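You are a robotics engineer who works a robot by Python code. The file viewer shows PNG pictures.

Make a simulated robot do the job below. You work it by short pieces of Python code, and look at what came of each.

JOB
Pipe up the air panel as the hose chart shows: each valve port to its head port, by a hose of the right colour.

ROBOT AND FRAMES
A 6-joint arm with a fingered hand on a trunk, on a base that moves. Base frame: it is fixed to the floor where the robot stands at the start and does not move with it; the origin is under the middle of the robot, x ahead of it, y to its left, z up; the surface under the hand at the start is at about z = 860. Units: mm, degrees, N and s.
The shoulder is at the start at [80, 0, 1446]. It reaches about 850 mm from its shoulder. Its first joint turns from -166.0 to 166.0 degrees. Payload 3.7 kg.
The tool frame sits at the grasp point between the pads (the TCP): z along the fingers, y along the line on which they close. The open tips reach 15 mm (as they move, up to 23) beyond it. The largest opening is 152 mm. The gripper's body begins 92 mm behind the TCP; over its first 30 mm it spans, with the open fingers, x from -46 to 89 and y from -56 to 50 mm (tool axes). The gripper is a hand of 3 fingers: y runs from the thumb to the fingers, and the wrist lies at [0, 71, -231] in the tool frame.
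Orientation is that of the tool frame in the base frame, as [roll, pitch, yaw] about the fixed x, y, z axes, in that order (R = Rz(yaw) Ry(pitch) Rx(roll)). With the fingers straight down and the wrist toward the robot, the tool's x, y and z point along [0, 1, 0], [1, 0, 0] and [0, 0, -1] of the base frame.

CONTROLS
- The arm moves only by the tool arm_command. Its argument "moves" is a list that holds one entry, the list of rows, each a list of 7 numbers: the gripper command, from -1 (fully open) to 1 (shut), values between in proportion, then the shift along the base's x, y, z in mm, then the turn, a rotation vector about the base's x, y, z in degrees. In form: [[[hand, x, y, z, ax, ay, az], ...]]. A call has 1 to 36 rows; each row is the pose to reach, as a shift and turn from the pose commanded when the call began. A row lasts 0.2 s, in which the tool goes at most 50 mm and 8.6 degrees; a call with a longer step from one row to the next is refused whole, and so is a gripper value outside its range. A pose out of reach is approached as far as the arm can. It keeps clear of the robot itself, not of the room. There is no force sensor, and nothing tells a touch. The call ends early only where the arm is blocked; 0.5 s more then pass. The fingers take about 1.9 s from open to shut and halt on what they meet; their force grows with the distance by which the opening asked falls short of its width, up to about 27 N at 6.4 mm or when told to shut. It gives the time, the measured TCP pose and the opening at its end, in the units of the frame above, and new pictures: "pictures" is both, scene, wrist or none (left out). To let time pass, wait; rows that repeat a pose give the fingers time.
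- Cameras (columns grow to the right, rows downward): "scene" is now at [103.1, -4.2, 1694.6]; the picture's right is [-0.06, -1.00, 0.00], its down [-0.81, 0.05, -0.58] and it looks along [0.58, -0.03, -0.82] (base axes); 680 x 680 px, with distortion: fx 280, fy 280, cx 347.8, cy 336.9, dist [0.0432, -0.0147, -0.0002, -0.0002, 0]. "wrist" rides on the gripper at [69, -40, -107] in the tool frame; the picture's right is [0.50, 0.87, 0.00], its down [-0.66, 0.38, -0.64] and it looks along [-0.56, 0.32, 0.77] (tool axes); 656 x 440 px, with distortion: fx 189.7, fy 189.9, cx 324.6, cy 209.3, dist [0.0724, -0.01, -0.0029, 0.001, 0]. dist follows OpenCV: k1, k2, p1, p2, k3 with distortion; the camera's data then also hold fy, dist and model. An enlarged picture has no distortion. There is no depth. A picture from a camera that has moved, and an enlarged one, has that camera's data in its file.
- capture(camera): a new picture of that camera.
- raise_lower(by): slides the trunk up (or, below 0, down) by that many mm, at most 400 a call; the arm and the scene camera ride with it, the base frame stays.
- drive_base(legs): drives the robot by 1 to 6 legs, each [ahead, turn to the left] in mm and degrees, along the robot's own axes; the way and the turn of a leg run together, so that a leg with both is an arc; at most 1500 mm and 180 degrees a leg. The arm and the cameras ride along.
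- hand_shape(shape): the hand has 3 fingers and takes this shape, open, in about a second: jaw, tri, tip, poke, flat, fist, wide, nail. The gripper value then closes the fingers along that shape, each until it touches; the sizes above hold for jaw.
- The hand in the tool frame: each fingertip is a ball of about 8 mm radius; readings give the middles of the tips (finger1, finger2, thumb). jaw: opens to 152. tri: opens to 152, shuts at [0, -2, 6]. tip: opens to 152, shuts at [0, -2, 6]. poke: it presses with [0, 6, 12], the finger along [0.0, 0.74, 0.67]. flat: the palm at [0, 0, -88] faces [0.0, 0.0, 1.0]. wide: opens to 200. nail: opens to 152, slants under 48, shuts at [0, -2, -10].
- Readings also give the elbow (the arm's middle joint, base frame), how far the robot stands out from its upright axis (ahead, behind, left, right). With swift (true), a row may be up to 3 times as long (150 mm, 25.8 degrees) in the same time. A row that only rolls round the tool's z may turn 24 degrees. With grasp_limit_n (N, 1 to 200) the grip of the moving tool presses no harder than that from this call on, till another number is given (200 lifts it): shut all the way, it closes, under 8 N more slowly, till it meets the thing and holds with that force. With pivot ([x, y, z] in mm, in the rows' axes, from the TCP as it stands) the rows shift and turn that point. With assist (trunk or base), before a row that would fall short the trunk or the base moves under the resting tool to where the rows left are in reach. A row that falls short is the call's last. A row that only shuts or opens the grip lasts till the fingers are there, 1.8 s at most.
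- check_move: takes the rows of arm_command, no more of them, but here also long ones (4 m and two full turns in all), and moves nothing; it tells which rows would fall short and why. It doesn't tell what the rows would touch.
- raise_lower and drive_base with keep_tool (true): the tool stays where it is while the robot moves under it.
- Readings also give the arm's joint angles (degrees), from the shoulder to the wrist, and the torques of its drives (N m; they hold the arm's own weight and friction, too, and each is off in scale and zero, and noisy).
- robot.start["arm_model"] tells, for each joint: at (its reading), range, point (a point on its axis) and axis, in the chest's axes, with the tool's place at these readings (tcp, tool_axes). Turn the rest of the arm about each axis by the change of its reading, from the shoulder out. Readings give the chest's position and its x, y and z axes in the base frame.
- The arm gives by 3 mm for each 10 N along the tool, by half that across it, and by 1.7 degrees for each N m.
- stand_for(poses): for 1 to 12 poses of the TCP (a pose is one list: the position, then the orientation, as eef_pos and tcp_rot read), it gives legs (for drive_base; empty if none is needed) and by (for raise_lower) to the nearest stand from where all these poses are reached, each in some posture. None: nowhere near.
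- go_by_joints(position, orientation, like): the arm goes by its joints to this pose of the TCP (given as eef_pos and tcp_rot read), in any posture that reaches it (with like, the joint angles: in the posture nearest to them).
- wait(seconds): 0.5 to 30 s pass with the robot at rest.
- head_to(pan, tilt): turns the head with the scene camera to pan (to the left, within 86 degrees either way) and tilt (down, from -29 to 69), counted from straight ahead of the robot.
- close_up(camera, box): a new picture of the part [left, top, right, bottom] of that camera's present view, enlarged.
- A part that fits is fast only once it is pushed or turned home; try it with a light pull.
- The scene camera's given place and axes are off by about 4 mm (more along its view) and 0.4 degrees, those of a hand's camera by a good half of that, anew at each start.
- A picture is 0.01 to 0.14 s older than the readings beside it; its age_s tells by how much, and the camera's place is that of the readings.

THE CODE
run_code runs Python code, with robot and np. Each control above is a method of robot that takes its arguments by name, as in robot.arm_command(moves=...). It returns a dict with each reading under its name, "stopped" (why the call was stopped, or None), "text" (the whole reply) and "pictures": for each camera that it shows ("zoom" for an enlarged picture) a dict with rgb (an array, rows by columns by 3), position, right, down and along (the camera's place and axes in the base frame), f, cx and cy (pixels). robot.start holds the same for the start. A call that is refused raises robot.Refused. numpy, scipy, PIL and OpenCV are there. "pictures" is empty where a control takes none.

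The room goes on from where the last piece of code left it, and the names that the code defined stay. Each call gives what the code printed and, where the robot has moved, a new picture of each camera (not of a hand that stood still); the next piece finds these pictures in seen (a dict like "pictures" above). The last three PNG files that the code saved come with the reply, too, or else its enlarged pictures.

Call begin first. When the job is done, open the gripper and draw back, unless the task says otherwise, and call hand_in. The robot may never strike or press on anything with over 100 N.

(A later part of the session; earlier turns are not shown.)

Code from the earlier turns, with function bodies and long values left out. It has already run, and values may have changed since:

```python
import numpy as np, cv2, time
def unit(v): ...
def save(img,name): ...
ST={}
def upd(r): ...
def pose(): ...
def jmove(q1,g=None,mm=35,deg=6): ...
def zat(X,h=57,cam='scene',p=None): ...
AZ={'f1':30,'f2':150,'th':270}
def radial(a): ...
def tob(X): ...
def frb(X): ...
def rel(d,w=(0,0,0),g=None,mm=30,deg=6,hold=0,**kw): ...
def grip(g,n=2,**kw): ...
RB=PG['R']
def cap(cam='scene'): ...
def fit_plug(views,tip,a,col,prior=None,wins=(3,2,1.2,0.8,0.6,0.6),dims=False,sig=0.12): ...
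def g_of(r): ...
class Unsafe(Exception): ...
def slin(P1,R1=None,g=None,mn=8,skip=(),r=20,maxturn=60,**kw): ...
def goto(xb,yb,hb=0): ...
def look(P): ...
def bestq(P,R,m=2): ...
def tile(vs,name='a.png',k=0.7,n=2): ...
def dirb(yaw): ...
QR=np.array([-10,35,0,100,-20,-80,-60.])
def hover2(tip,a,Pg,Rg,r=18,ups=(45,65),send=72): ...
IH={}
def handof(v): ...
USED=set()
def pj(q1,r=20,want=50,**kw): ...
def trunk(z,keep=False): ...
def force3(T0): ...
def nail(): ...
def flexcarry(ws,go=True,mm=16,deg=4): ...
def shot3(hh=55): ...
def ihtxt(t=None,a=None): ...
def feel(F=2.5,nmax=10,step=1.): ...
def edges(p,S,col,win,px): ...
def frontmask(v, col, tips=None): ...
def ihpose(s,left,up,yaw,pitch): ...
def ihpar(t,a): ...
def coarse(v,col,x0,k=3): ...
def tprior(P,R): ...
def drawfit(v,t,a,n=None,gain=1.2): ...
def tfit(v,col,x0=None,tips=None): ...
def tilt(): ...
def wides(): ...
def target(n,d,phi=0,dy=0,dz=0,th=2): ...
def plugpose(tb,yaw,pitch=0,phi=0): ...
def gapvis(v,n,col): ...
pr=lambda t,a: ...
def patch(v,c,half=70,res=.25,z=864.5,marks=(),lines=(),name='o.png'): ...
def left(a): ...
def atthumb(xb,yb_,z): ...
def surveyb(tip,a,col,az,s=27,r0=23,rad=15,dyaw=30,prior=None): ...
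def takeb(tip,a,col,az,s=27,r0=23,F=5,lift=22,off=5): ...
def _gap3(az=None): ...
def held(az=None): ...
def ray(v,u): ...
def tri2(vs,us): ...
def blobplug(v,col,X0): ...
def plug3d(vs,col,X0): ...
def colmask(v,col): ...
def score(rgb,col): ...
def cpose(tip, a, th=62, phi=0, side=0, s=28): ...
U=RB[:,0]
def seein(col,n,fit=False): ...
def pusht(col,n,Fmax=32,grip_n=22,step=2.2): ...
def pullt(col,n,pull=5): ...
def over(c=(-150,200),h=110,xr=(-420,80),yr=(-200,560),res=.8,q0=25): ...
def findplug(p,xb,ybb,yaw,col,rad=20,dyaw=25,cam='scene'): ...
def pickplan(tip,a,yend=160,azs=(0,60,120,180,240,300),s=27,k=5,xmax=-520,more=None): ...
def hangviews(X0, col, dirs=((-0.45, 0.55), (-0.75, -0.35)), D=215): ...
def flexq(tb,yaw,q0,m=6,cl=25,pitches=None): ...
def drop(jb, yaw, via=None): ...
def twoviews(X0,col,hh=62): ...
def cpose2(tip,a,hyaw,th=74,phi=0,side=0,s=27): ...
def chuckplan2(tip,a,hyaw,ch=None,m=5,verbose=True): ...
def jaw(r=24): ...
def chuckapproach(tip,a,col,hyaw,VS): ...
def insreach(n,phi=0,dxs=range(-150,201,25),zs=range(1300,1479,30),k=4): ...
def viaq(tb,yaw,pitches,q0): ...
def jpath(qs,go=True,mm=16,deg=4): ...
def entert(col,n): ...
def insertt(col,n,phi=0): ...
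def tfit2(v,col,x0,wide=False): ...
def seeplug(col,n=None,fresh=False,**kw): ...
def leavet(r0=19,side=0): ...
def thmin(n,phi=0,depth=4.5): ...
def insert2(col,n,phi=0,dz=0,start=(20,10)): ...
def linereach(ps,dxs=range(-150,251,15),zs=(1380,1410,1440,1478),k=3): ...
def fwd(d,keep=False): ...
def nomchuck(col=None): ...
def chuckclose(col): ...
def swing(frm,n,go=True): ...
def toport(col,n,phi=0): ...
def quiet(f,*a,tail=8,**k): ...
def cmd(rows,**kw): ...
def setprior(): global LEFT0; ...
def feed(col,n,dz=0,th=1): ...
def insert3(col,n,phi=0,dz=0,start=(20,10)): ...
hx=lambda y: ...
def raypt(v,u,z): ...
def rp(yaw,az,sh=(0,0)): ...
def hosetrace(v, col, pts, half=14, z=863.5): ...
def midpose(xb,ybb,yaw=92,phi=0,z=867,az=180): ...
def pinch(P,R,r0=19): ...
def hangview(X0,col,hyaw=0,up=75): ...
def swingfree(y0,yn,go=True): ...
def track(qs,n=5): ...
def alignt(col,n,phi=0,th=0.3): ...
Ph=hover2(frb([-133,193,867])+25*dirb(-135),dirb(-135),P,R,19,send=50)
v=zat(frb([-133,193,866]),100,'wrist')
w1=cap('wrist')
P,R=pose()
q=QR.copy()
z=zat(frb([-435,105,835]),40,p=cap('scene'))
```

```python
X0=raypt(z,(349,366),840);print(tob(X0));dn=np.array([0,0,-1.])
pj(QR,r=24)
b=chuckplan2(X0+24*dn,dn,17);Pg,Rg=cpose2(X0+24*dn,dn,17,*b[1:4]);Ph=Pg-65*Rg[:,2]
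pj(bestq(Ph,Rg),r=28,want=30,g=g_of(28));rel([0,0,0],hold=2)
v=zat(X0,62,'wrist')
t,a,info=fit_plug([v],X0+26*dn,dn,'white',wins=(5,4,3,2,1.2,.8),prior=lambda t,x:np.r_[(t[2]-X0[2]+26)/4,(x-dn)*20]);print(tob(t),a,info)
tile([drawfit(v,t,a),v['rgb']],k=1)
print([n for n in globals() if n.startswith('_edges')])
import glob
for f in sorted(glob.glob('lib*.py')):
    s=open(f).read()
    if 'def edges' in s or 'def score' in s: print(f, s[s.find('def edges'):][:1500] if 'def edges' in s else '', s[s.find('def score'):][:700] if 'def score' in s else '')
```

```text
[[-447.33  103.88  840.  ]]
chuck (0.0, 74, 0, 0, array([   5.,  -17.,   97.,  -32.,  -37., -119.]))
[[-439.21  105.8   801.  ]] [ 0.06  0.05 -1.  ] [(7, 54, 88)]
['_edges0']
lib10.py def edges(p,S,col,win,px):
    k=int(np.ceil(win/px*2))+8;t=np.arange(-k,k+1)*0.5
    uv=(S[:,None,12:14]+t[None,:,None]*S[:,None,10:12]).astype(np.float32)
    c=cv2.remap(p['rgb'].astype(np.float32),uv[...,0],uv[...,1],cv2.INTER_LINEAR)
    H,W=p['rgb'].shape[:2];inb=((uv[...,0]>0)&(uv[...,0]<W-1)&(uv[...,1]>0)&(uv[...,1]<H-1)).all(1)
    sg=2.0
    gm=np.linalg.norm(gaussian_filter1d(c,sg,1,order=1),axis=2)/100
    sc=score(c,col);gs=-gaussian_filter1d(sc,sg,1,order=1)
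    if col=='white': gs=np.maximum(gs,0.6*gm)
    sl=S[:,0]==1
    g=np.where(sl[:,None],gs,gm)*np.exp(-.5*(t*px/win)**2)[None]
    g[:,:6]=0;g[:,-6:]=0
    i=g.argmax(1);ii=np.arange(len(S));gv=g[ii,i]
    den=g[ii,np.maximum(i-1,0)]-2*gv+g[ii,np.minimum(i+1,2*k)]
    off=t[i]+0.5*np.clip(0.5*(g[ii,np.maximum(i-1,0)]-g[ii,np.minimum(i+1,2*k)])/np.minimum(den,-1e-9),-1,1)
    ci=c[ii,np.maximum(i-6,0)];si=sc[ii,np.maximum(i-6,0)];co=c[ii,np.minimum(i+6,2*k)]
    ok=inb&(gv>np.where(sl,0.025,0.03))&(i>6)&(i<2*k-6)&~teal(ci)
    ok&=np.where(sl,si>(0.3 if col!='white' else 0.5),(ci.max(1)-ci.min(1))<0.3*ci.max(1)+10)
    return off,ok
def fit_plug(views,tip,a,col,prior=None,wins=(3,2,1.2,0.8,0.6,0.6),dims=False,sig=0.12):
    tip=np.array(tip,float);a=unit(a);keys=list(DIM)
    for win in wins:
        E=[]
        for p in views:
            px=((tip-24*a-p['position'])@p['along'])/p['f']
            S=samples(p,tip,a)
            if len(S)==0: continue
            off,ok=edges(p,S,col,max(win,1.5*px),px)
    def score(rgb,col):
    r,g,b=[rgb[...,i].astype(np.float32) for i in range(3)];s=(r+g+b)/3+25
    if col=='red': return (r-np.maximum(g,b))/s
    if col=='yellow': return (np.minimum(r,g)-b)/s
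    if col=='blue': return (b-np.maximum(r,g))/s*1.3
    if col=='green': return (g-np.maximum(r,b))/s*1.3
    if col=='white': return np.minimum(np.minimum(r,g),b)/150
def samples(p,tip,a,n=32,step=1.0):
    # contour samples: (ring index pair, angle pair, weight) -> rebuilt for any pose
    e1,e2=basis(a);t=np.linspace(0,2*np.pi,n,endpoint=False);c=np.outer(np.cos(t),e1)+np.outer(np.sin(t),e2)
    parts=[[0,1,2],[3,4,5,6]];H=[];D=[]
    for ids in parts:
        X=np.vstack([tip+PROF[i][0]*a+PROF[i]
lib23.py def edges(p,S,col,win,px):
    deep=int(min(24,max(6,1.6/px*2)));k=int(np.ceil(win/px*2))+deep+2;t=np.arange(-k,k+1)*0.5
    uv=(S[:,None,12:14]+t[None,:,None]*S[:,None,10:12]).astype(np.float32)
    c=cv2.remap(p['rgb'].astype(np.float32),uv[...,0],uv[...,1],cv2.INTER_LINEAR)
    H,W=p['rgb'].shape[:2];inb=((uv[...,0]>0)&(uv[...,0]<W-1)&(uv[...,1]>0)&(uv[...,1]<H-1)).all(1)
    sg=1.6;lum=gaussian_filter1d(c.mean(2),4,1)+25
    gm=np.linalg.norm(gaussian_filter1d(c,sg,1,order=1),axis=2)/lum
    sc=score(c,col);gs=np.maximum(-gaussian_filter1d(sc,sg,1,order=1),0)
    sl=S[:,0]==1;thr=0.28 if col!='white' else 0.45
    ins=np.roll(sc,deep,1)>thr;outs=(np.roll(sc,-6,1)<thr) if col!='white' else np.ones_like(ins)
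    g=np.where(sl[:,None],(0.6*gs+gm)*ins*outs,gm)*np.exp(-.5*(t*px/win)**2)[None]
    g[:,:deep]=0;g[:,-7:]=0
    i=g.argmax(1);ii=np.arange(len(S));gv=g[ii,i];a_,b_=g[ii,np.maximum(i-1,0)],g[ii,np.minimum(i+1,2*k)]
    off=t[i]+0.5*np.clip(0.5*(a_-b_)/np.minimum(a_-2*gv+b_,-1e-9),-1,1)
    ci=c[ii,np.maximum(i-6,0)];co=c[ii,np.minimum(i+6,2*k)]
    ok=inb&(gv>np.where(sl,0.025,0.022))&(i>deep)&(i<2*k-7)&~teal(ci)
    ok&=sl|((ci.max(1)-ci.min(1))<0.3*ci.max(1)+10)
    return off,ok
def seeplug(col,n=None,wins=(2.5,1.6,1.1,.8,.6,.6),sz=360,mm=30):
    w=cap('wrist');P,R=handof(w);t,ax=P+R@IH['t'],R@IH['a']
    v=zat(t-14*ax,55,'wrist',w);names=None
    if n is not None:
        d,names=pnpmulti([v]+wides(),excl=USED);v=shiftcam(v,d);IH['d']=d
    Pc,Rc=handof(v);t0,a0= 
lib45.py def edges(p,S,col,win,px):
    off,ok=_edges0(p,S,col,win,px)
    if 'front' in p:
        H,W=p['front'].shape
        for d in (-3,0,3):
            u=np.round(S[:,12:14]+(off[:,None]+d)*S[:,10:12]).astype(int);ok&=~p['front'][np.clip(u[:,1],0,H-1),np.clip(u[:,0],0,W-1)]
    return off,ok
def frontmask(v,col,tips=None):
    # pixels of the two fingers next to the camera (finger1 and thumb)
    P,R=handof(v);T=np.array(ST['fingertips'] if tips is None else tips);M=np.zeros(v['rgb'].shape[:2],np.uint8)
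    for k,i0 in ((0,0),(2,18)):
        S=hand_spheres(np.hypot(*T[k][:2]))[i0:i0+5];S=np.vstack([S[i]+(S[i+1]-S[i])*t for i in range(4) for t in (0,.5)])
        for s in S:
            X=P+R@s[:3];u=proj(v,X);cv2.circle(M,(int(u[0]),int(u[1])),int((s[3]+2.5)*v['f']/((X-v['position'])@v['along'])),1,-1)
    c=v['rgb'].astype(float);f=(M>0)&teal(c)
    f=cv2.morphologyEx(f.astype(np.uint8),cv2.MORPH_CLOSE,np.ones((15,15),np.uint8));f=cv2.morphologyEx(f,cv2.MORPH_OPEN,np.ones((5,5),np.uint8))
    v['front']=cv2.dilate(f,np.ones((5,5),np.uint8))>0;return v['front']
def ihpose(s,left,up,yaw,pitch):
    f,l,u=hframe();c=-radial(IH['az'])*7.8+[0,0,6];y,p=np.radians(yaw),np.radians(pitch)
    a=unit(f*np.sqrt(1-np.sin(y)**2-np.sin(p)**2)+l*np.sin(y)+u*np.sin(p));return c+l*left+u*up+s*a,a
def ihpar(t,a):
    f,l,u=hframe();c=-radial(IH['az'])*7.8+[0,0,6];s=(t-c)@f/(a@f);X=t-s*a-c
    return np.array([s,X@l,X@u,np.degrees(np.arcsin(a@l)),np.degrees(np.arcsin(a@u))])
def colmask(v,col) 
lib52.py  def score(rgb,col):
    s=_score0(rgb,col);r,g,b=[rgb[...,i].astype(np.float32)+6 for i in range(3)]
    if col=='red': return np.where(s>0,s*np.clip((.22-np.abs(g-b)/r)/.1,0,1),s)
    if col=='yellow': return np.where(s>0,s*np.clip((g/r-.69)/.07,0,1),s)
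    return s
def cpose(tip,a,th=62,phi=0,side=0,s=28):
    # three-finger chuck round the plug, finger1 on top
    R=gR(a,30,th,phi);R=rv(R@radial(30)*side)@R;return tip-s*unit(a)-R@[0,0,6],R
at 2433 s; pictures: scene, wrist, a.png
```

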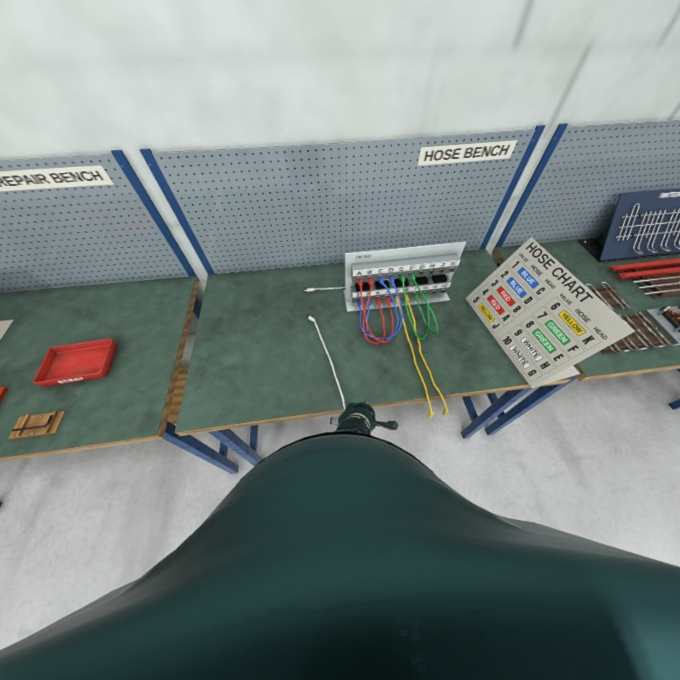

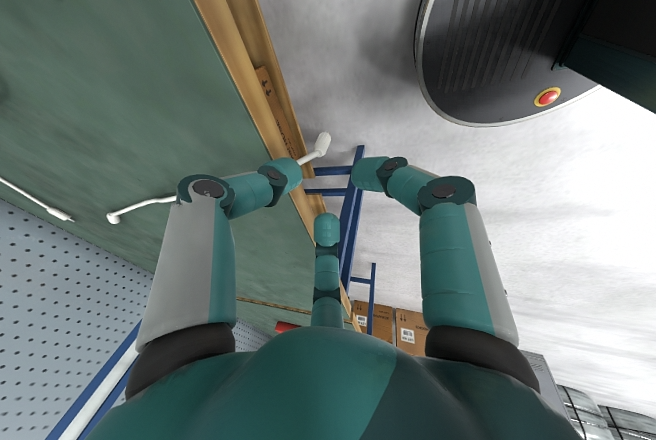

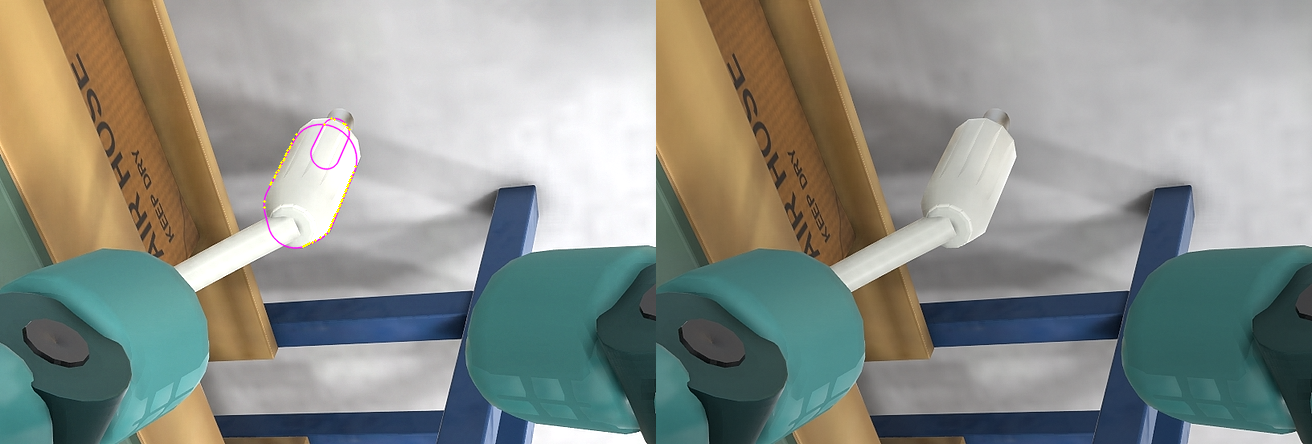

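```python
code='''
def mfit(v,t0,a0,col,prior,wins=(2.5,1.6,1.1,.8,.6),D=None):
    best=None;view=unit(t0-v['position']);e1=unit(a0-view*(a0@view));e2=np.cross(view,e1)
    for d1 in (0,-2.5,2.5,5):
        for d2 in (0,-2,2):
            t,a,info=fit_plug([v],t0+d1*e1+d2*e2,a0,col,wins=wins,prior=prior);sc=info[0][0]*1.5+info[0][1]
            if best is None or sc>best[0]: best=(sc,t,a,info,v['edge'])
    v['edge']=best[4];return best[1:4]
def chuckapproach(tip,a,col,hyaw,VS=None):
    b=chuckplan2(tip,a,hyaw)
    if b is None: raise Unsafe('no chuck pose')
    par=b[1:4];IH.clear();IH.update(az=30,th=76,mode='tilt',col=col,up0=6.2,par=(hyaw,)+par)
    Pg,Rg=cpose2(tip,a,hyaw,*par);Ph=Pg-50*Rg[:,2]
    pj(bestq(Ph,Rg),r=24,want=30);slin(Ph,Rg,r=24,mm=15,hold=2)
    v=zat(tip-20*a,56,'wrist');frontmask(v,col);t,a_,info=mfit(v,tip,a,col,lambda t,x:np.r_[(t-24*x-tip+24*a)/3,(x-a)*10])
    print('hover fit',(RB.T@(t-tip)).round(1),info);ims=[drawfit(v,t,a_)]
    if info[0][1]<30: save(ims[0],'a.png');raise Unsafe('hover fit')
    Pg=Pg+(t-27*a_)-(tip-27*a)
    slin(Pg-22*Rg[:,2],Rg,r=23,g=g_of(23),mm=8,mn=1);slin(Pg,Rg,r=23,mm=5,mn=1,hold=2)
    v=shot3();frontmask(v,col);P,R=handof(v);t0,a0=t,a_
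    t,a_,info=mfit(v,t0,a0,col,lambda t,x:np.r_[(t-24*x-t0+24*a0)/2,(x-a0)*10])
    tt,aa=R.T@(t-P),R.T@a_;d=tt-28*aa-[0,0,6];print('in fingers',ihtxt(tt,aa),info,'off',d.round(1));ims.append(drawfit(v,t,a_));tile(ims,k=.8)
    IH['off']=R@d;return t,a_
'''
open('lib82.py','w').write(code);exec(code)
t,a,info=mfit(v,t,dn,'white',lambda t,x:np.r_[(t[2]-808)/5,(x-dn)*20]);print(tob(t),a,info);save(drawfit(v,t,a),'b.png')
```

```text
[[-440.22  104.32  799.19]] [ 0.01 -0.01 -1.  ] [(12, 67, 90)]
at 2433 s; pictures: b.png
```

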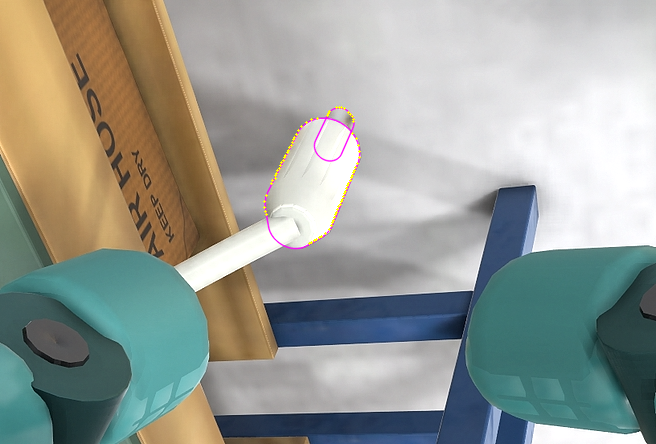

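```python
t,a_=chuckapproach(t,dn,'white',17);print(ST['joint angles'],tob(t))
```

```text
chuck (0.0, 74, 0, 0, array([   5.,  -15.,   91.,  -34.,  -34., -116.]))
hover fit [ 0.7 -1.6 -1.6] [(13, 54, 93)]
in fingers s 28.1 left 0.2 up 6.9 yaw -0.4 pitch 0.6 [(22, 70, 98)] off [-0.9 -0.7 -1.6]
[4.8, -14.3, 0.0, 90.4, -33.8, -34.1, -116.7] [[-441.15  102.62  798.37]]
at 2437 s; pictures: scene, wrist, a.png
```

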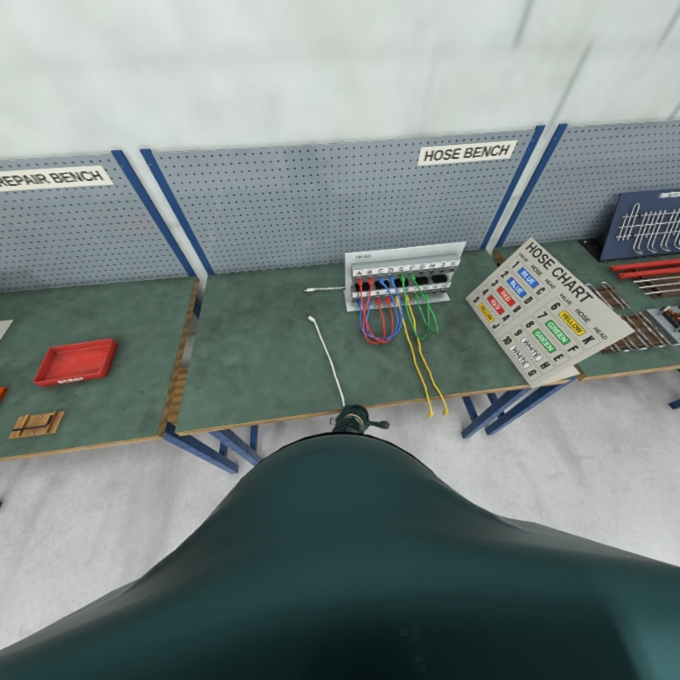

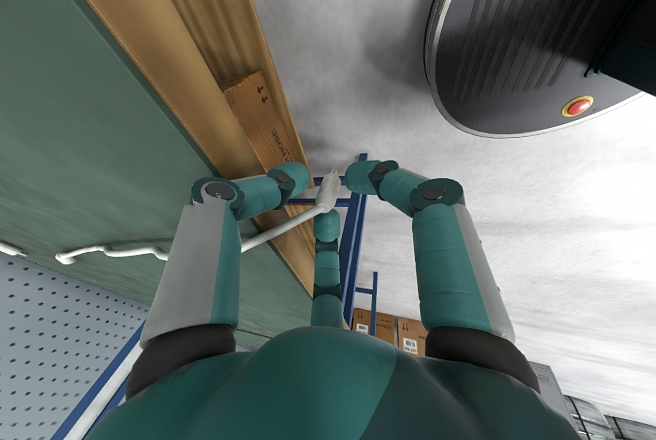

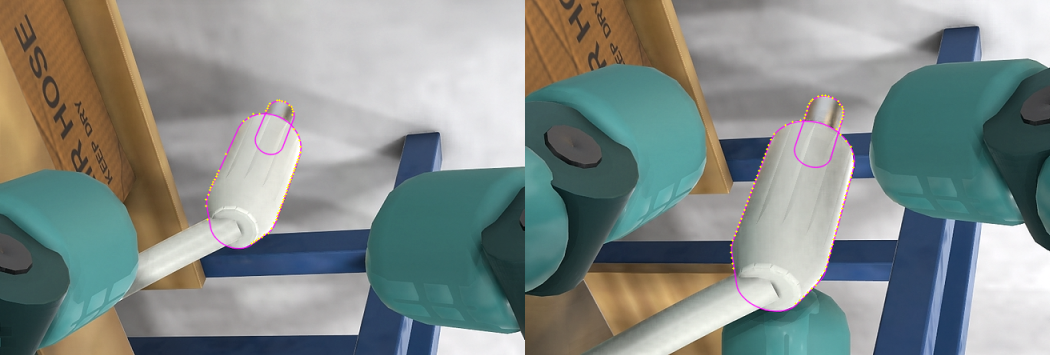

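```python
chuckclose('white');print(held())
def liftplan(y0,yn):
    q0=np.array(ST['joint angles'],float)
    q1=viaq([-415,y0+5,945],125,(-75,-85,-68),q0)[0]
    q3=flexq([-190,yn,1345],8,np.array([0,20,0,110,60,-60,0.]),pitches=(0,15,-15))[0]
    q2=flexq([-290,y0+30,1120],55,(q1+q3)/2,pitches=(-15,0,-30),cl=35)[0]
    print(q1.round(),q2.round(),q3.round());track([q0,q1,q2,q3],3);return q1,q2,q3
qs=liftplan(102,140)
```

```text
[[11.0, 5.4, 4.7], [-12.6, 7.7, 4.4], [-0.8, -10.3, 4.9]] 10.5
ih s 27.5 left -0.9 up 7.1 yaw -1.2 pitch -1.3(12, 19)
True
[   8.    9.    0.  104.  -21. -101. -125.] [  36.   12.    0.   98.   47. -101.  -73.] [ 20.  16.   0. 124.  62. -84.  26.]
[-419.   97.  882.] yaw 85 pitch -83 exit [1.  0.1 0.1] (np.float64(38.9), 'table')
[-415.   98.  906.] yaw 119 pitch -77 exit [ 1. -0. -0.] (np.float64(60.2), 'table')
[-415.  107.  945.] yaw 125 pitch -68 exit [ 1.  -0.2 -0.2] (np.float64(95.5), 'table')
[-369.  151.  969.] yaw 86 pitch -48 exit [ 0.9 -0.4 -0.1] (np.float64(109.3), 'table')
[-323.  162. 1033.] yaw 69 pitch -23 exit [ 0.8 -0.6 -0.3] (np.float64(151.6), 'table')
[-290.  132. 1120.] yaw 55 pitch -0 exit [ 0.6 -0.6 -0.5] (np.float64(204.8), 'table')
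[-224.  123. 1205.] yaw 36 pitch 9 exit [ 0.4 -0.6 -0.7] (np.float64(280.8), 'table')
[-193.  122. 1285.] yaw 20 pitch 15 exit [ 0.3 -0.4 -0.9] (np.float64(304.0), 'hblock')
[-190.  140. 1345.] yaw 8 pitch 15 exit [ 0.1  0.  -1. ] (np.float64(313.0), 'table')
at 2442 s; pictures: scene, wrist, b.png
```

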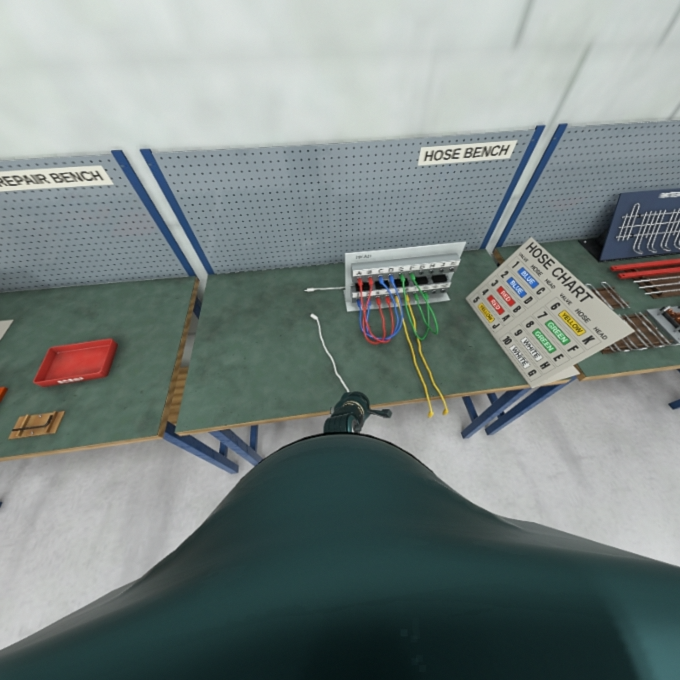

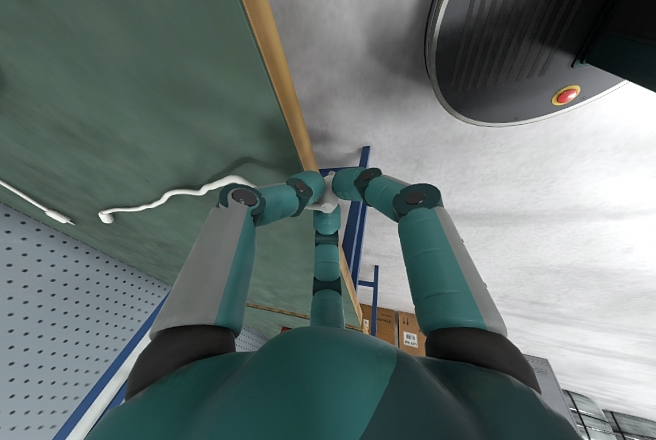

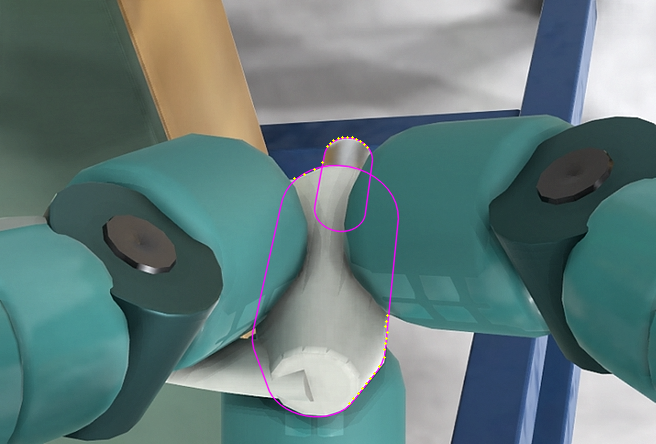

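```python
for q in qs:
    jmove(q,mm=14,deg=4);print(held())
flexcarry([([-265,110,1385],22)])
goto(-978,-288,0)
upd(robot.wait(seconds=1.5))
print(held(),tob(pose()[0]))
trunk(1270);print(tob(pose()[0]))
look(frb([-400,-330,900]))
```

```text
True
True
True
  via ([-265, 110, 1385], 22) pitch 15 roll 0 [  37.   22.    0.  126.   88. -103.   28.]
  clear 313.0 313.7 yaw change 14
base [-975.92 -295.36    1.36]
True [[-443.71 -329.93 1377.8 ]]
[[-445.62 -330.77 1168.8 ]]
at 2475 s; pictures: scene, wrist
```

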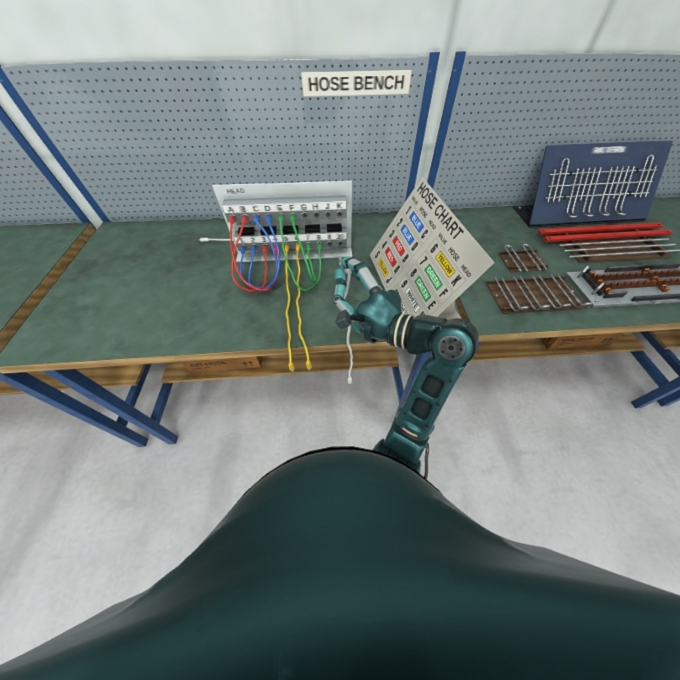

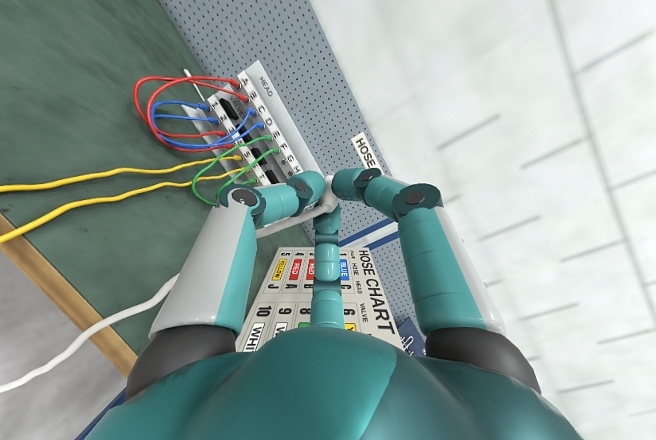

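```python
flexcarry([([-255,-335,1100],3)])
fwd(215,keep=True);print(ST['joint angles'])
ws=[target('9',130,42,dy=-25,dz=95,th=-4),target('9',75,42,dy=-25,dz=40,th=-3)]
flexcarry(ws)
o=linereach([target('9',45,42,dz=15,th=-2),target('9',-28,42,th=-2),pose()],zs=(1240,1270,1300),dxs=range(-30,121,15),k=2)
if abs(o[0][1])>10: fwd(o[0][1],keep=True)
trunk(1255,keep=True)
slin(*target('9',48,42,dy=-20,dz=20,th=-2),r=13,mm=6)
slin(*target('9',45,42,dy=0,dz=16,th=-2),r=13,mm=5,hold=2)
seeplug('white','9',fresh=True);save(IH['im'],'b.png')
```

```text
via ([-255, -335, 1100], 3) pitch 0 roll 15 [ 20.  29.   0. 104.  62. -82.  41.]
  clear 243.0 191.8 yaw change -21
base [-758.3 -293.5    1.1] None
[40.0, 4.5, 0.0, 145.9, 78.2, -99.6, 52.3]
  pose [ 25.   7.   0. 113.  80. -71.  46.]
  pose [ 22.  12.   0.  92.  86. -65.  29.]
  clear 161.1 51.0 yaw change -3
(-16.0, 0, 1270, 29, [[16.0, 16.0, 81.0, 89.0, -59.0, 20.0], [14.0, 31.0, 54.0, 97.0, -58.0, 5.0], [21.0, 13.0, 92.0, 85.0, -65.0, 30.0]])
(-15.5, 0, 1240, 35, [[16.0, 16.0, 87.0, 86.0, -60.0, 27.0], [14.0, 30.0, 62.0, 92.0, -57.0, 14.0], [21.0, 14.0, 98.0, 82.0, -65.0, 37.0]])
ih s 27.8 left -0.9 up 6.9 yaw -1.7 pitch -4.4(14, 15) e [-45.9   0.   17.4] yaw 2.2 pitch -4.1 cam 7
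at 2495 s; pictures: scene, wrist, b.png
```

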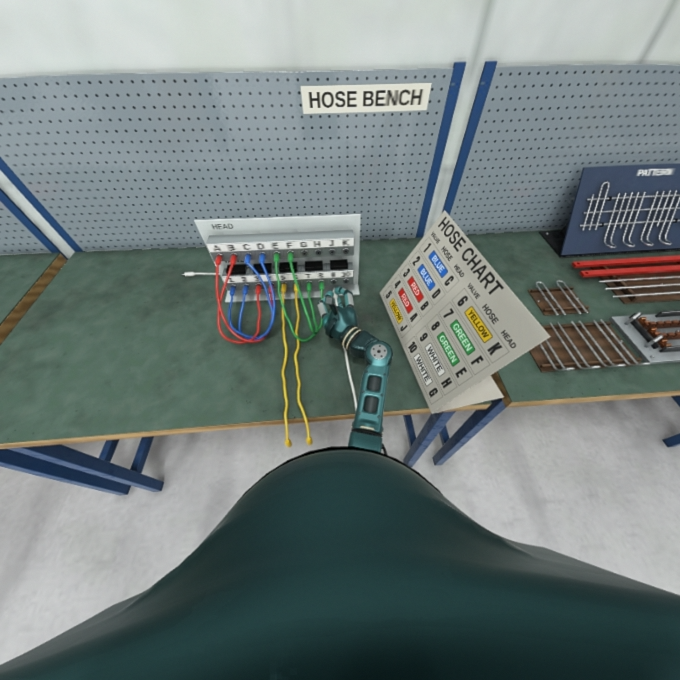

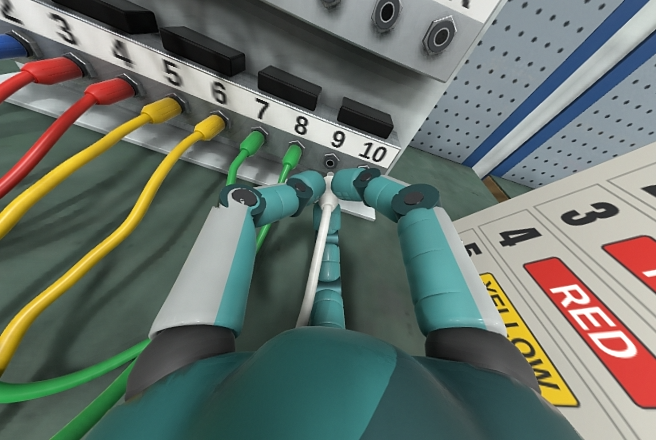

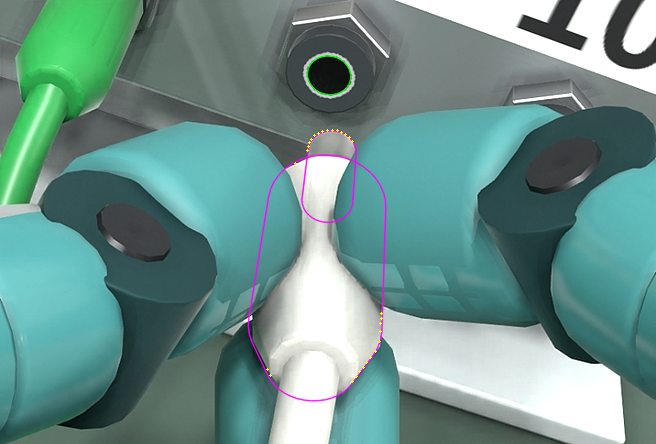

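```python
setprior()
ims=alignt('white','9',42,th=-1.5)[2:];ims+=entert('white','9')[1::2];tile(ims,k=.8,n=4)
```

```text
prior -1.8 6.3
ih s 29.4 left -2.0 up 6.4 yaw -1.2 pitch -4.3(15, 15) e [-44.4  -0.1  16.5] yaw 2.5 pitch -3.7 cam 7
ih s 29.4 left -2.0 up 6.3 yaw -1.2 pitch -4.0(15, 15) e [-25.7   0.9   8.2] yaw -0.1 pitch -1.6 cam 7
ih s 29.3 left -2.0 up 6.4 yaw -1.2 pitch -4.0(15, 15) e [-15.5   0.2   1.6] yaw -0.2 pitch -1.5 cam 4
spread [0.1 0.  0.1 0.  0.3]
  e [-6.9 -0.7  0.4] yp -0.1 -1.6 exp 18.6 gap [] F [0. 0. 0.] cam 4
  e [-3.5 -1.1 -0.5] yp -0.1 -1.6 exp 15.2 gap [16.5 15.8 15.8 15.4 14.9] F [0. 0. 0.] cam 3
  e [-1.   0.1  0.2] yp -0.1 -1.7 exp 12.7 gap [11.3 11.8 11.5 11.6 11.6 11.3] F [-0.3 -0.2  0. ] cam 3
  e [ 0.3  0.  -0. ] yp -0.1 -1.6 exp 11.4 gap [10.5 11.1 10.7 10.9 10.9 10.6] F [ 0.3 -0.1 -0. ] cam 2
  e [ 2.  -0.3 -0.1] yp -0.0 -1.6 exp 9.7 gap [9.3 9.8 9.4 9.4 9.4 9.1] F [-1.6 -0.   0. ] cam 2
  e [ 3.1  0.5 -0.2] yp -0.1 -1.6 exp 8.6 gap [7.6 8.2 7.9 8.2 8.3] F [-2.7 -0.4  0.5] cam 3
at 2507 s; pictures: scene, wrist, a.png
```

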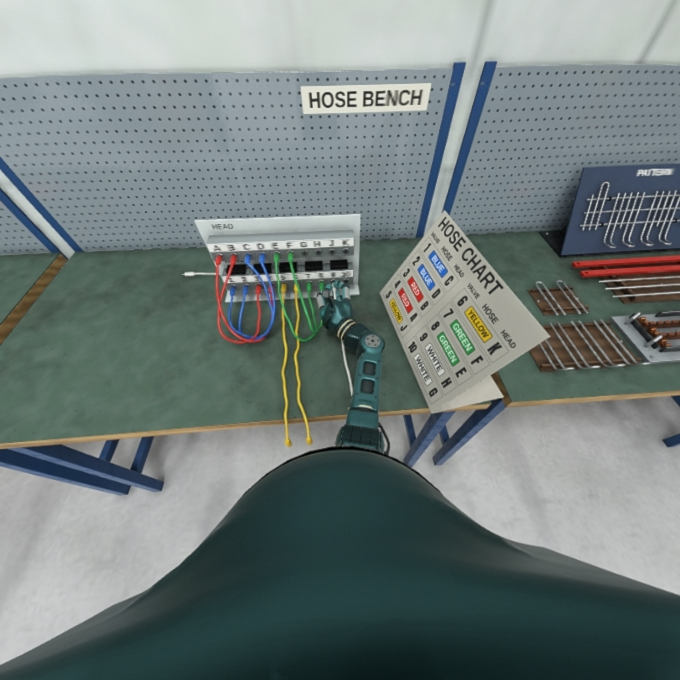

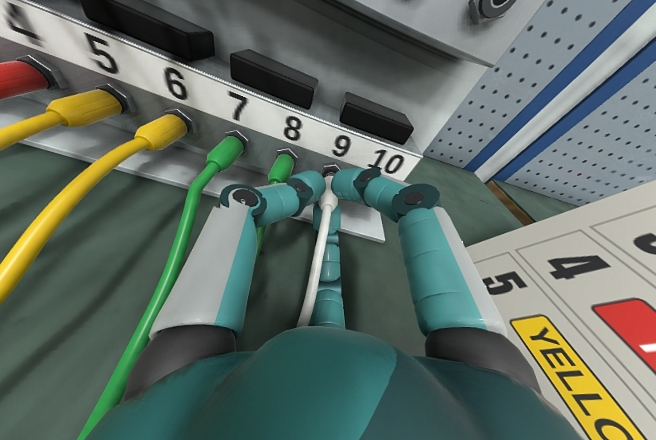

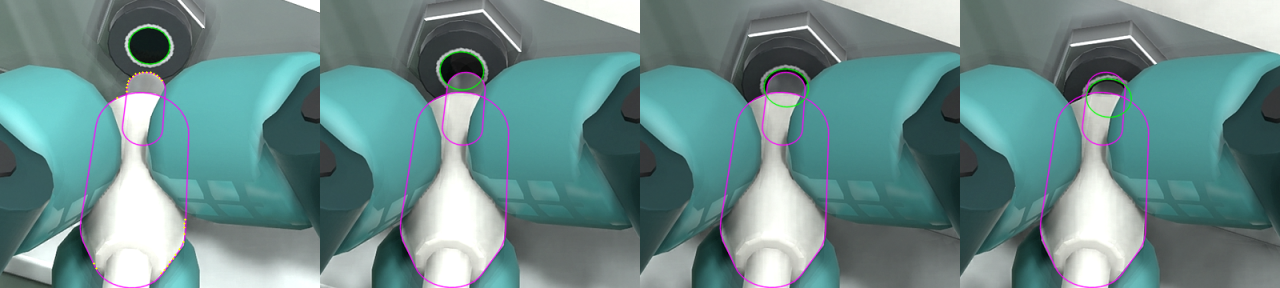

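```python
code='''
def pullt(col,n,pull=3.0):
    F=IH['F'];U=RB[:,0];log=[]
    for i in range(16):
        rel(RB@np.r_[-2.8 if F[0]<-3 else -1.6,np.clip(0.3*F[1:],-1,1)],hold=2);F=force3(IH['T0']);log.append(round(float(F[0])))
        if F[0]>pull: break
    print('pull',log);g=seein(col,n);ok=g<1.2 and IH['F'][0]>pull-1.5
    if IH['F'][0]>2: rel(0.7*IH['F'][0]*U,mm=2,hold=1)
    if ok: USED.add(n)
    print('SEATED' if ok else 'CHECK',n);return ok
def finish(col,n):
    res,im2=pusht(col,n);print(res);ims=im2[-1:];ok=False
    if res=='home': ok=pullt(col,n);ims.append(IH['im'])
    tile(ims,k=1,n=2);return ok
'''
open('lib83.py','w').write(code);exec(code)
ok=finish('white','9')
```

```text
e [4.5 0.3 0.1] yp -0.1 -1.4 exp 7.2 gap [6.9 7.5 7.1 7.2 7.3] F [-4.4 -0.1 -0.1] cam 3
  e [7.1 0.7 0.1] yp -0.1 -1.6 exp 4.6 gap [4.7 4.3 4.7 4.7] F [-5.9 -0.6  0.2] cam 3
  e [7.7 0.4 0. ] yp -0.1 -1.6 exp 4.0 gap [4.  4.5 4.1 4.5 4.5] F [-7.  -0.   0.4] cam 3
  e [8.8 0.5 0.6] yp 0.1 -1.2 exp 2.9 gap [3.4 3.1 3.2 3.2] F [-10.9  -0.1  -0.6] cam 3
  e [9.5 0.8 0.4] yp 0.0 -1.3 exp 2.2 gap [2.1 2.7 2.3 2.7 2.7] F [-12.3  -0.3  -0.5] cam 3
  e [12.6  0.5  0.3] yp -0.0 -1.2 exp -0.9 gap [-0.7 -0.5 -0.3 -0.3] F [-9.3 -0.1 -0.1] cam 3
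  e [13.2  0.4  0.1] yp 0.0 -1.1 exp -1.5 gap [-1.1 -0.9 -0.7 -0.7] F [-10.8  -0.2   0.1] cam 3
  e [13.7  0.6 -0. ] yp 0.0 -1.3 exp -2.0 gap [-1.2 -1.1 -0.8 -0.8] F [-14.   -1.1  -0.5] cam 2
home
pull [-9, -4, 2, 4]
  e [12.5  0.3 -0.1] yp -0.1 -1.0 exp -0.8 gap [-1.2 -0.6 -0.9 -0.7 -0.6 -0.9] F [ 4.1 -0.4  0.3] cam 3
SEATED 9
at 2522 s; pictures: scene, wrist, a.png
```

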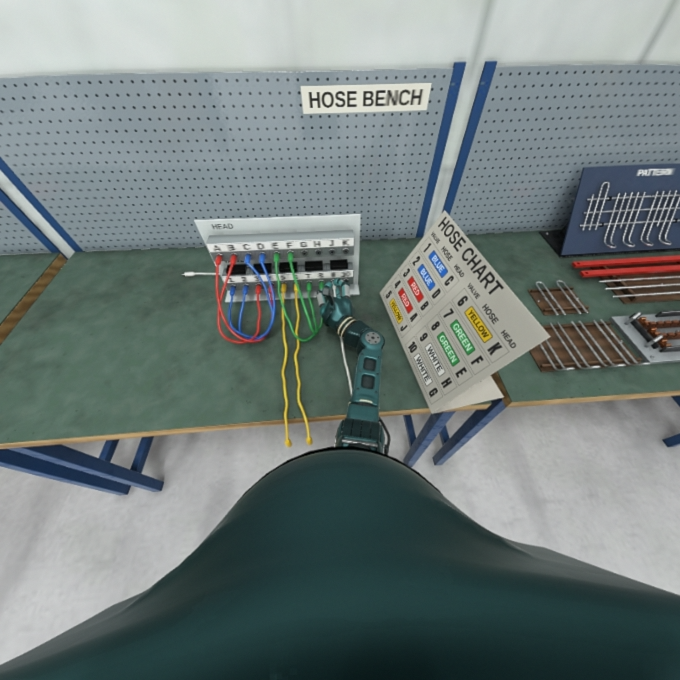

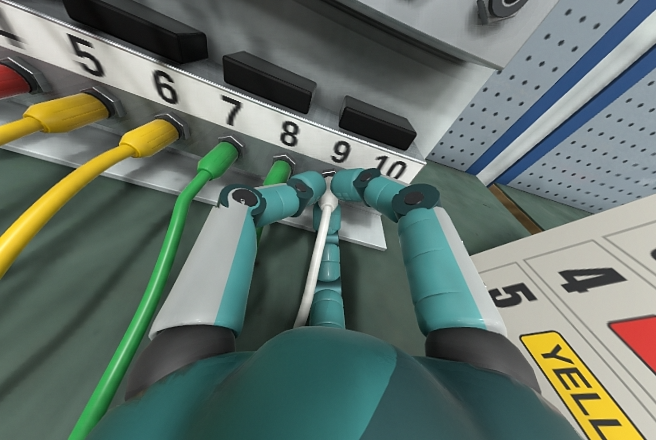

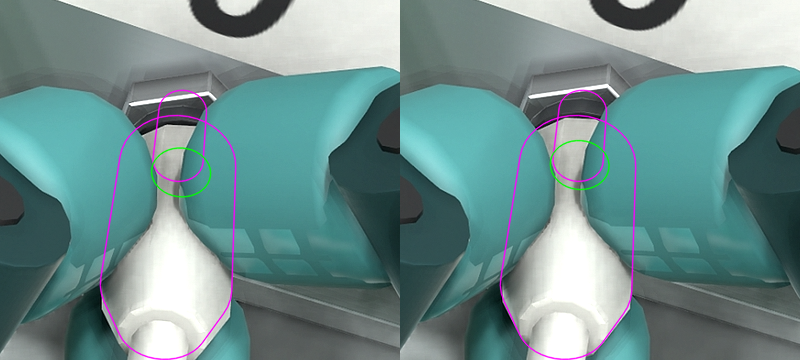

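```python
def leavev():
    grip(g_of(19),n=4,grasp_limit_n=200);rel(RB@[-28,0,1],mm=5)
    for d,mm in (([-10,-14,12],4),([-8,-18,20],5)): P,R=pose();slin(P+RB@np.array(d,float),R,r=19,mm=mm,mn=3,hold=1)
    w=cap('wrist');save(w['rgb'],'b.png')
    P,R=pose();slin(P+RB@[-25,-10,50],R,r=19,mm=10,mn=5);P,R=pose();slin(P+RB@[-20,0,130],R,r=19,mm=20,mn=5)
leavev()
trunk(1478);q=QR.copy();q[0]=-40;pj(q,r=19);fwd(-62)
look(frb([-430,-320,830]))
z=zat(frb([-430,-320,830]),45,p=cap('scene'));save(z['rgb'],'a.png')
```

```text
base [-816.1 -291.8    1.4] None
at 2545 s; pictures: scene, wrist, b.png, a.png
```

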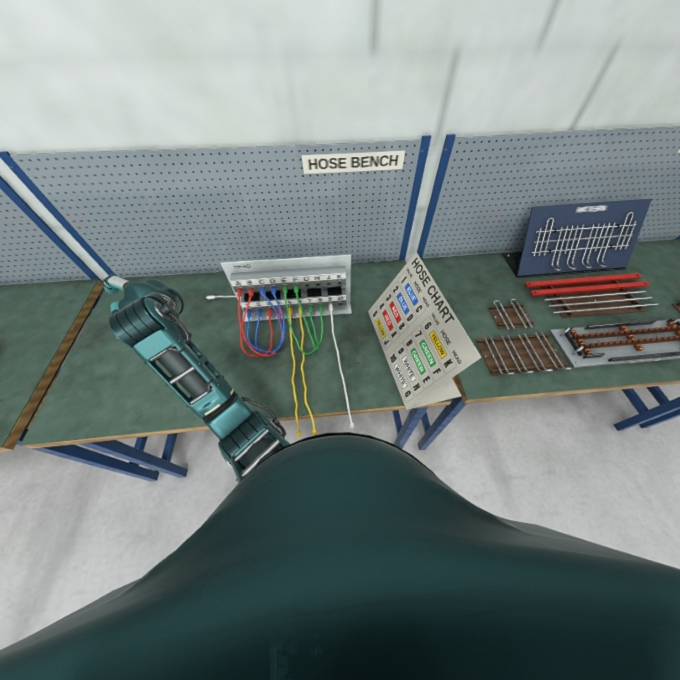

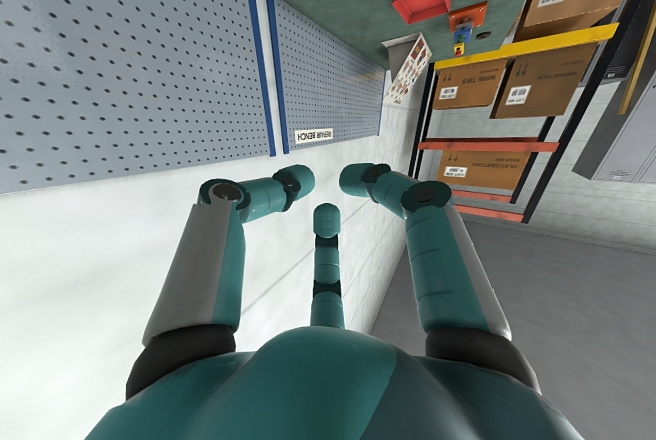

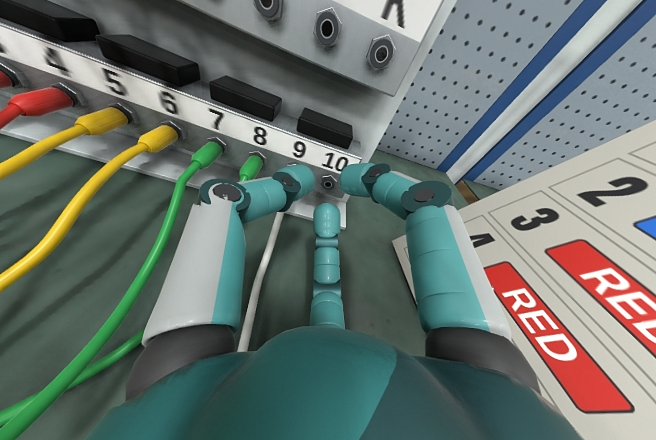

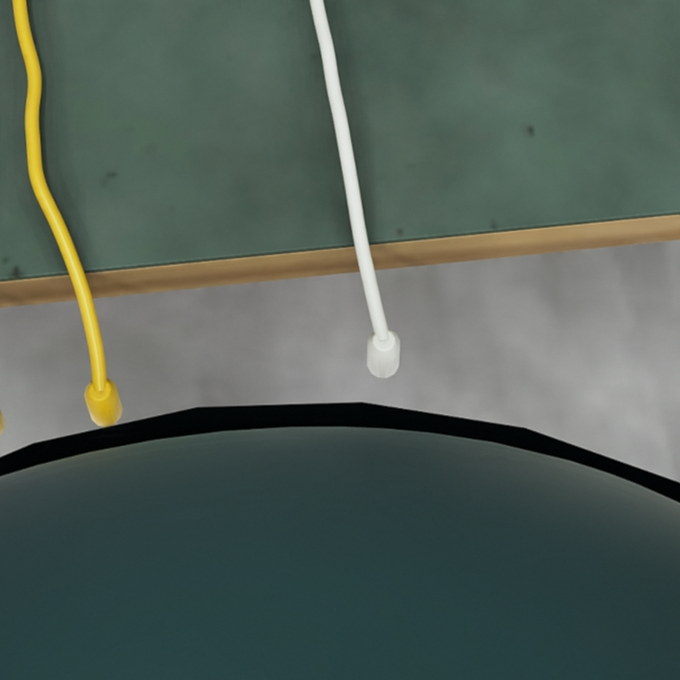

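```python
def hangview(X0,col,hyaw=0,up=68):
    dn=np.array([0,0,-1.]);b=chuckplan2(X0+24*dn,dn,hyaw);Pg,Rg=cpose2(X0+24*dn,dn,hyaw,*b[1:4]);Ph=Pg-up*Rg[:,2]
    pj(bestq(Ph,Rg),r=28,want=30,g=g_of(28));rel([0,0,0],hold=2)
    v=zat(X0,62,'wrist');X1=X0
    if col!='white': c,_,_=blobplug(v,col,X0);X1=raypt(v,c,X0[2])
    pr=lambda t,x:np.r_[(t[2]-X1[2]+28)/5,(x-dn)*20]
    t,a,info=fit_plug([v],X1+26*dn,dn,col,wins=(5,4,3,2,1.2,.8),prior=pr);t,a,info=mfit(v,t,dn,col,pr)
    print(tob(t),a,info);save(drawfit(v,t,a),'b.png')
    if info[0][1]<45: raise Unsafe('hang fit')
    return t,a
X0=raypt(z,(384,354),838)+4*U;print(tob(X0))
pj(QR,r=19);jaw();nomchuck('white')
tip,a=hangview(X0,'white',hyaw=8)
t,a_=chuckapproach(tip,dn,'white',8);print(ST['joint angles'])
```

```text
[[-437.16 -338.51  838.  ]]
chuck (0.0, 74, 0, 0, array([   2.,  -16.,   96.,  -41.,  -46., -103.]))
[[-439.51 -336.15  815.48]] [ 0.01  0.01 -1.  ] [(16, 52, 92)]
chuck (0.0, 74, 0, 0, array([   1.,  -16.,   97.,  -41.,  -47., -103.]))
hover fit [-0.3 -0.4  0. ] [(17, 61, 93)]
in fingers s 28.2 left 0.1 up 4.9 yaw -0.8 pitch 1.3 [(23, 71, 99)] off [-2.6 -1.6 -1. ]
[1.2, -16.4, 0.0, 97.0, -41.5, -46.2, -102.7]
at 2558 s; pictures: scene, wrist, b.png, a.png
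```

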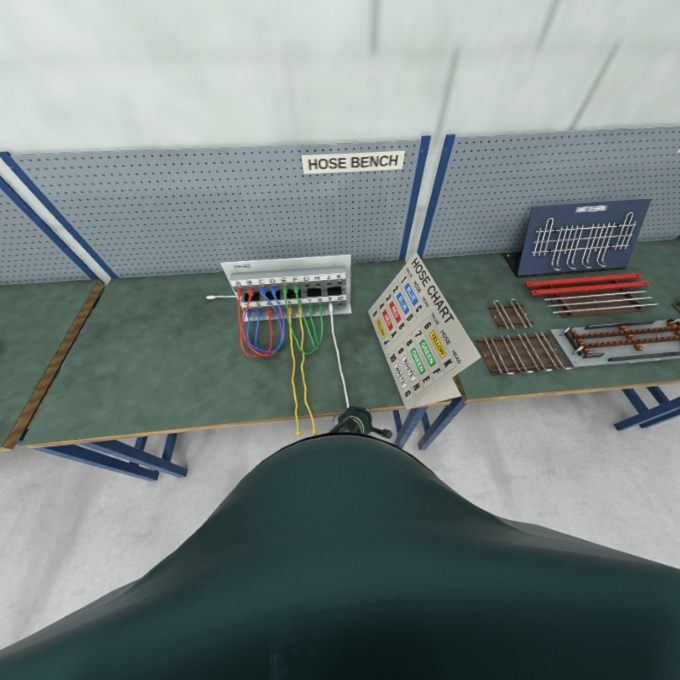

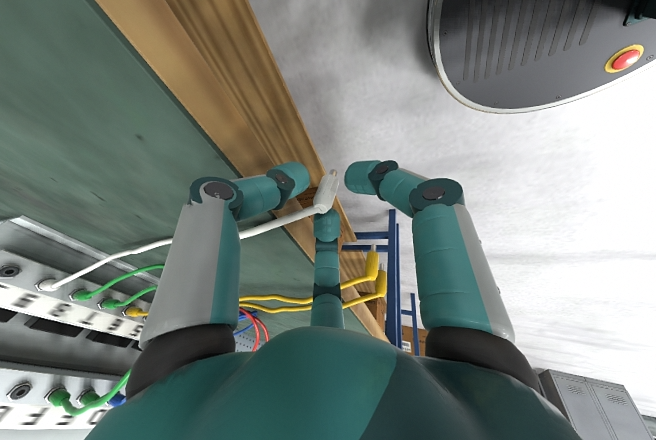

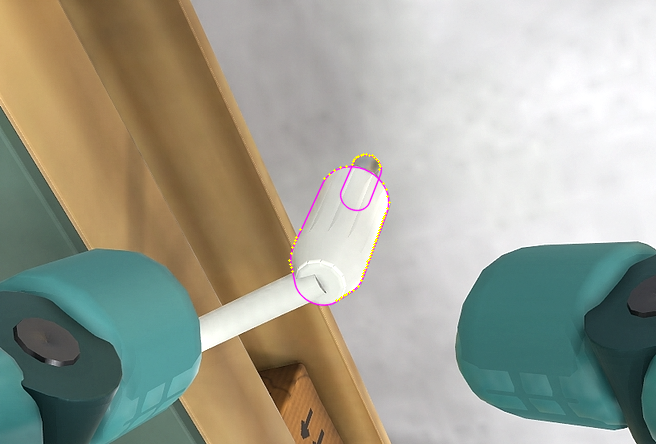

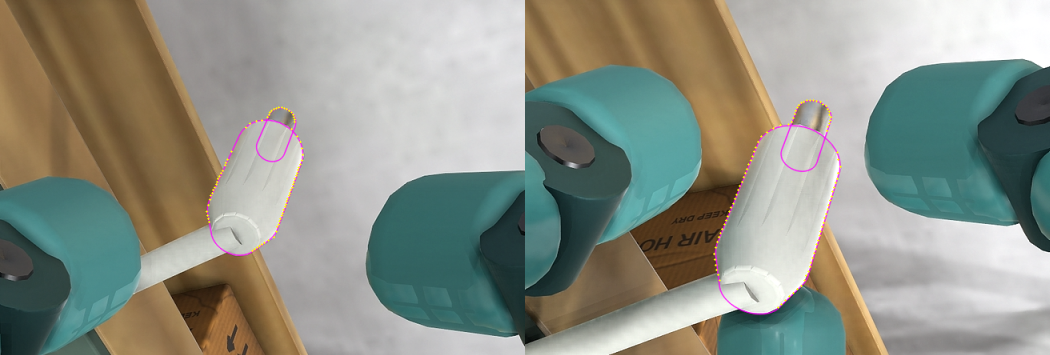

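```python
chuckclose('white')
quiet(swing,'9','H')
toport('white','H')
```

```text
[[11.8, 6.1, 4.9], [-10.8, 5.9, 5.4], [-0.6, -12.6, 5.3]] 11.7
ih s 30.1 left -1.4 up 5.3 yaw 0.5 pitch -2.0(18, 22)
[   9.   11.    0.   98.  -25. -107. -112.] -68 -30
[  25.   23.    0.   78.    8. -104. -133.] -40 -60
[  35.   24.    0.   69.   31. -104. -109.] -15 -60
[  34.   23.    0.   49.   72. -107.  -52.] 15 0
clear 42.7 len/az/off [(395, 203, 100), (387, 194, 95), (381, 186, 92), (376, 179, 91), (368, 184, 88), (362, 188, 87), (355, 194, 88), (350, 200, 89)
Traceback (most recent call last):
  File "code328", line 2, in <module>
    quiet(swing,'9','H')
    ~~~~~^^^^^^^^^^^^^^^
  File "code215", line 6, in quiet
    with contextlib.redirect_stdout(b): return f(*a,**k)
                                               ~^^^^^^^^
Unsafe: lost grip
at 2572 s; pictures: scene, wrist, b.png
```

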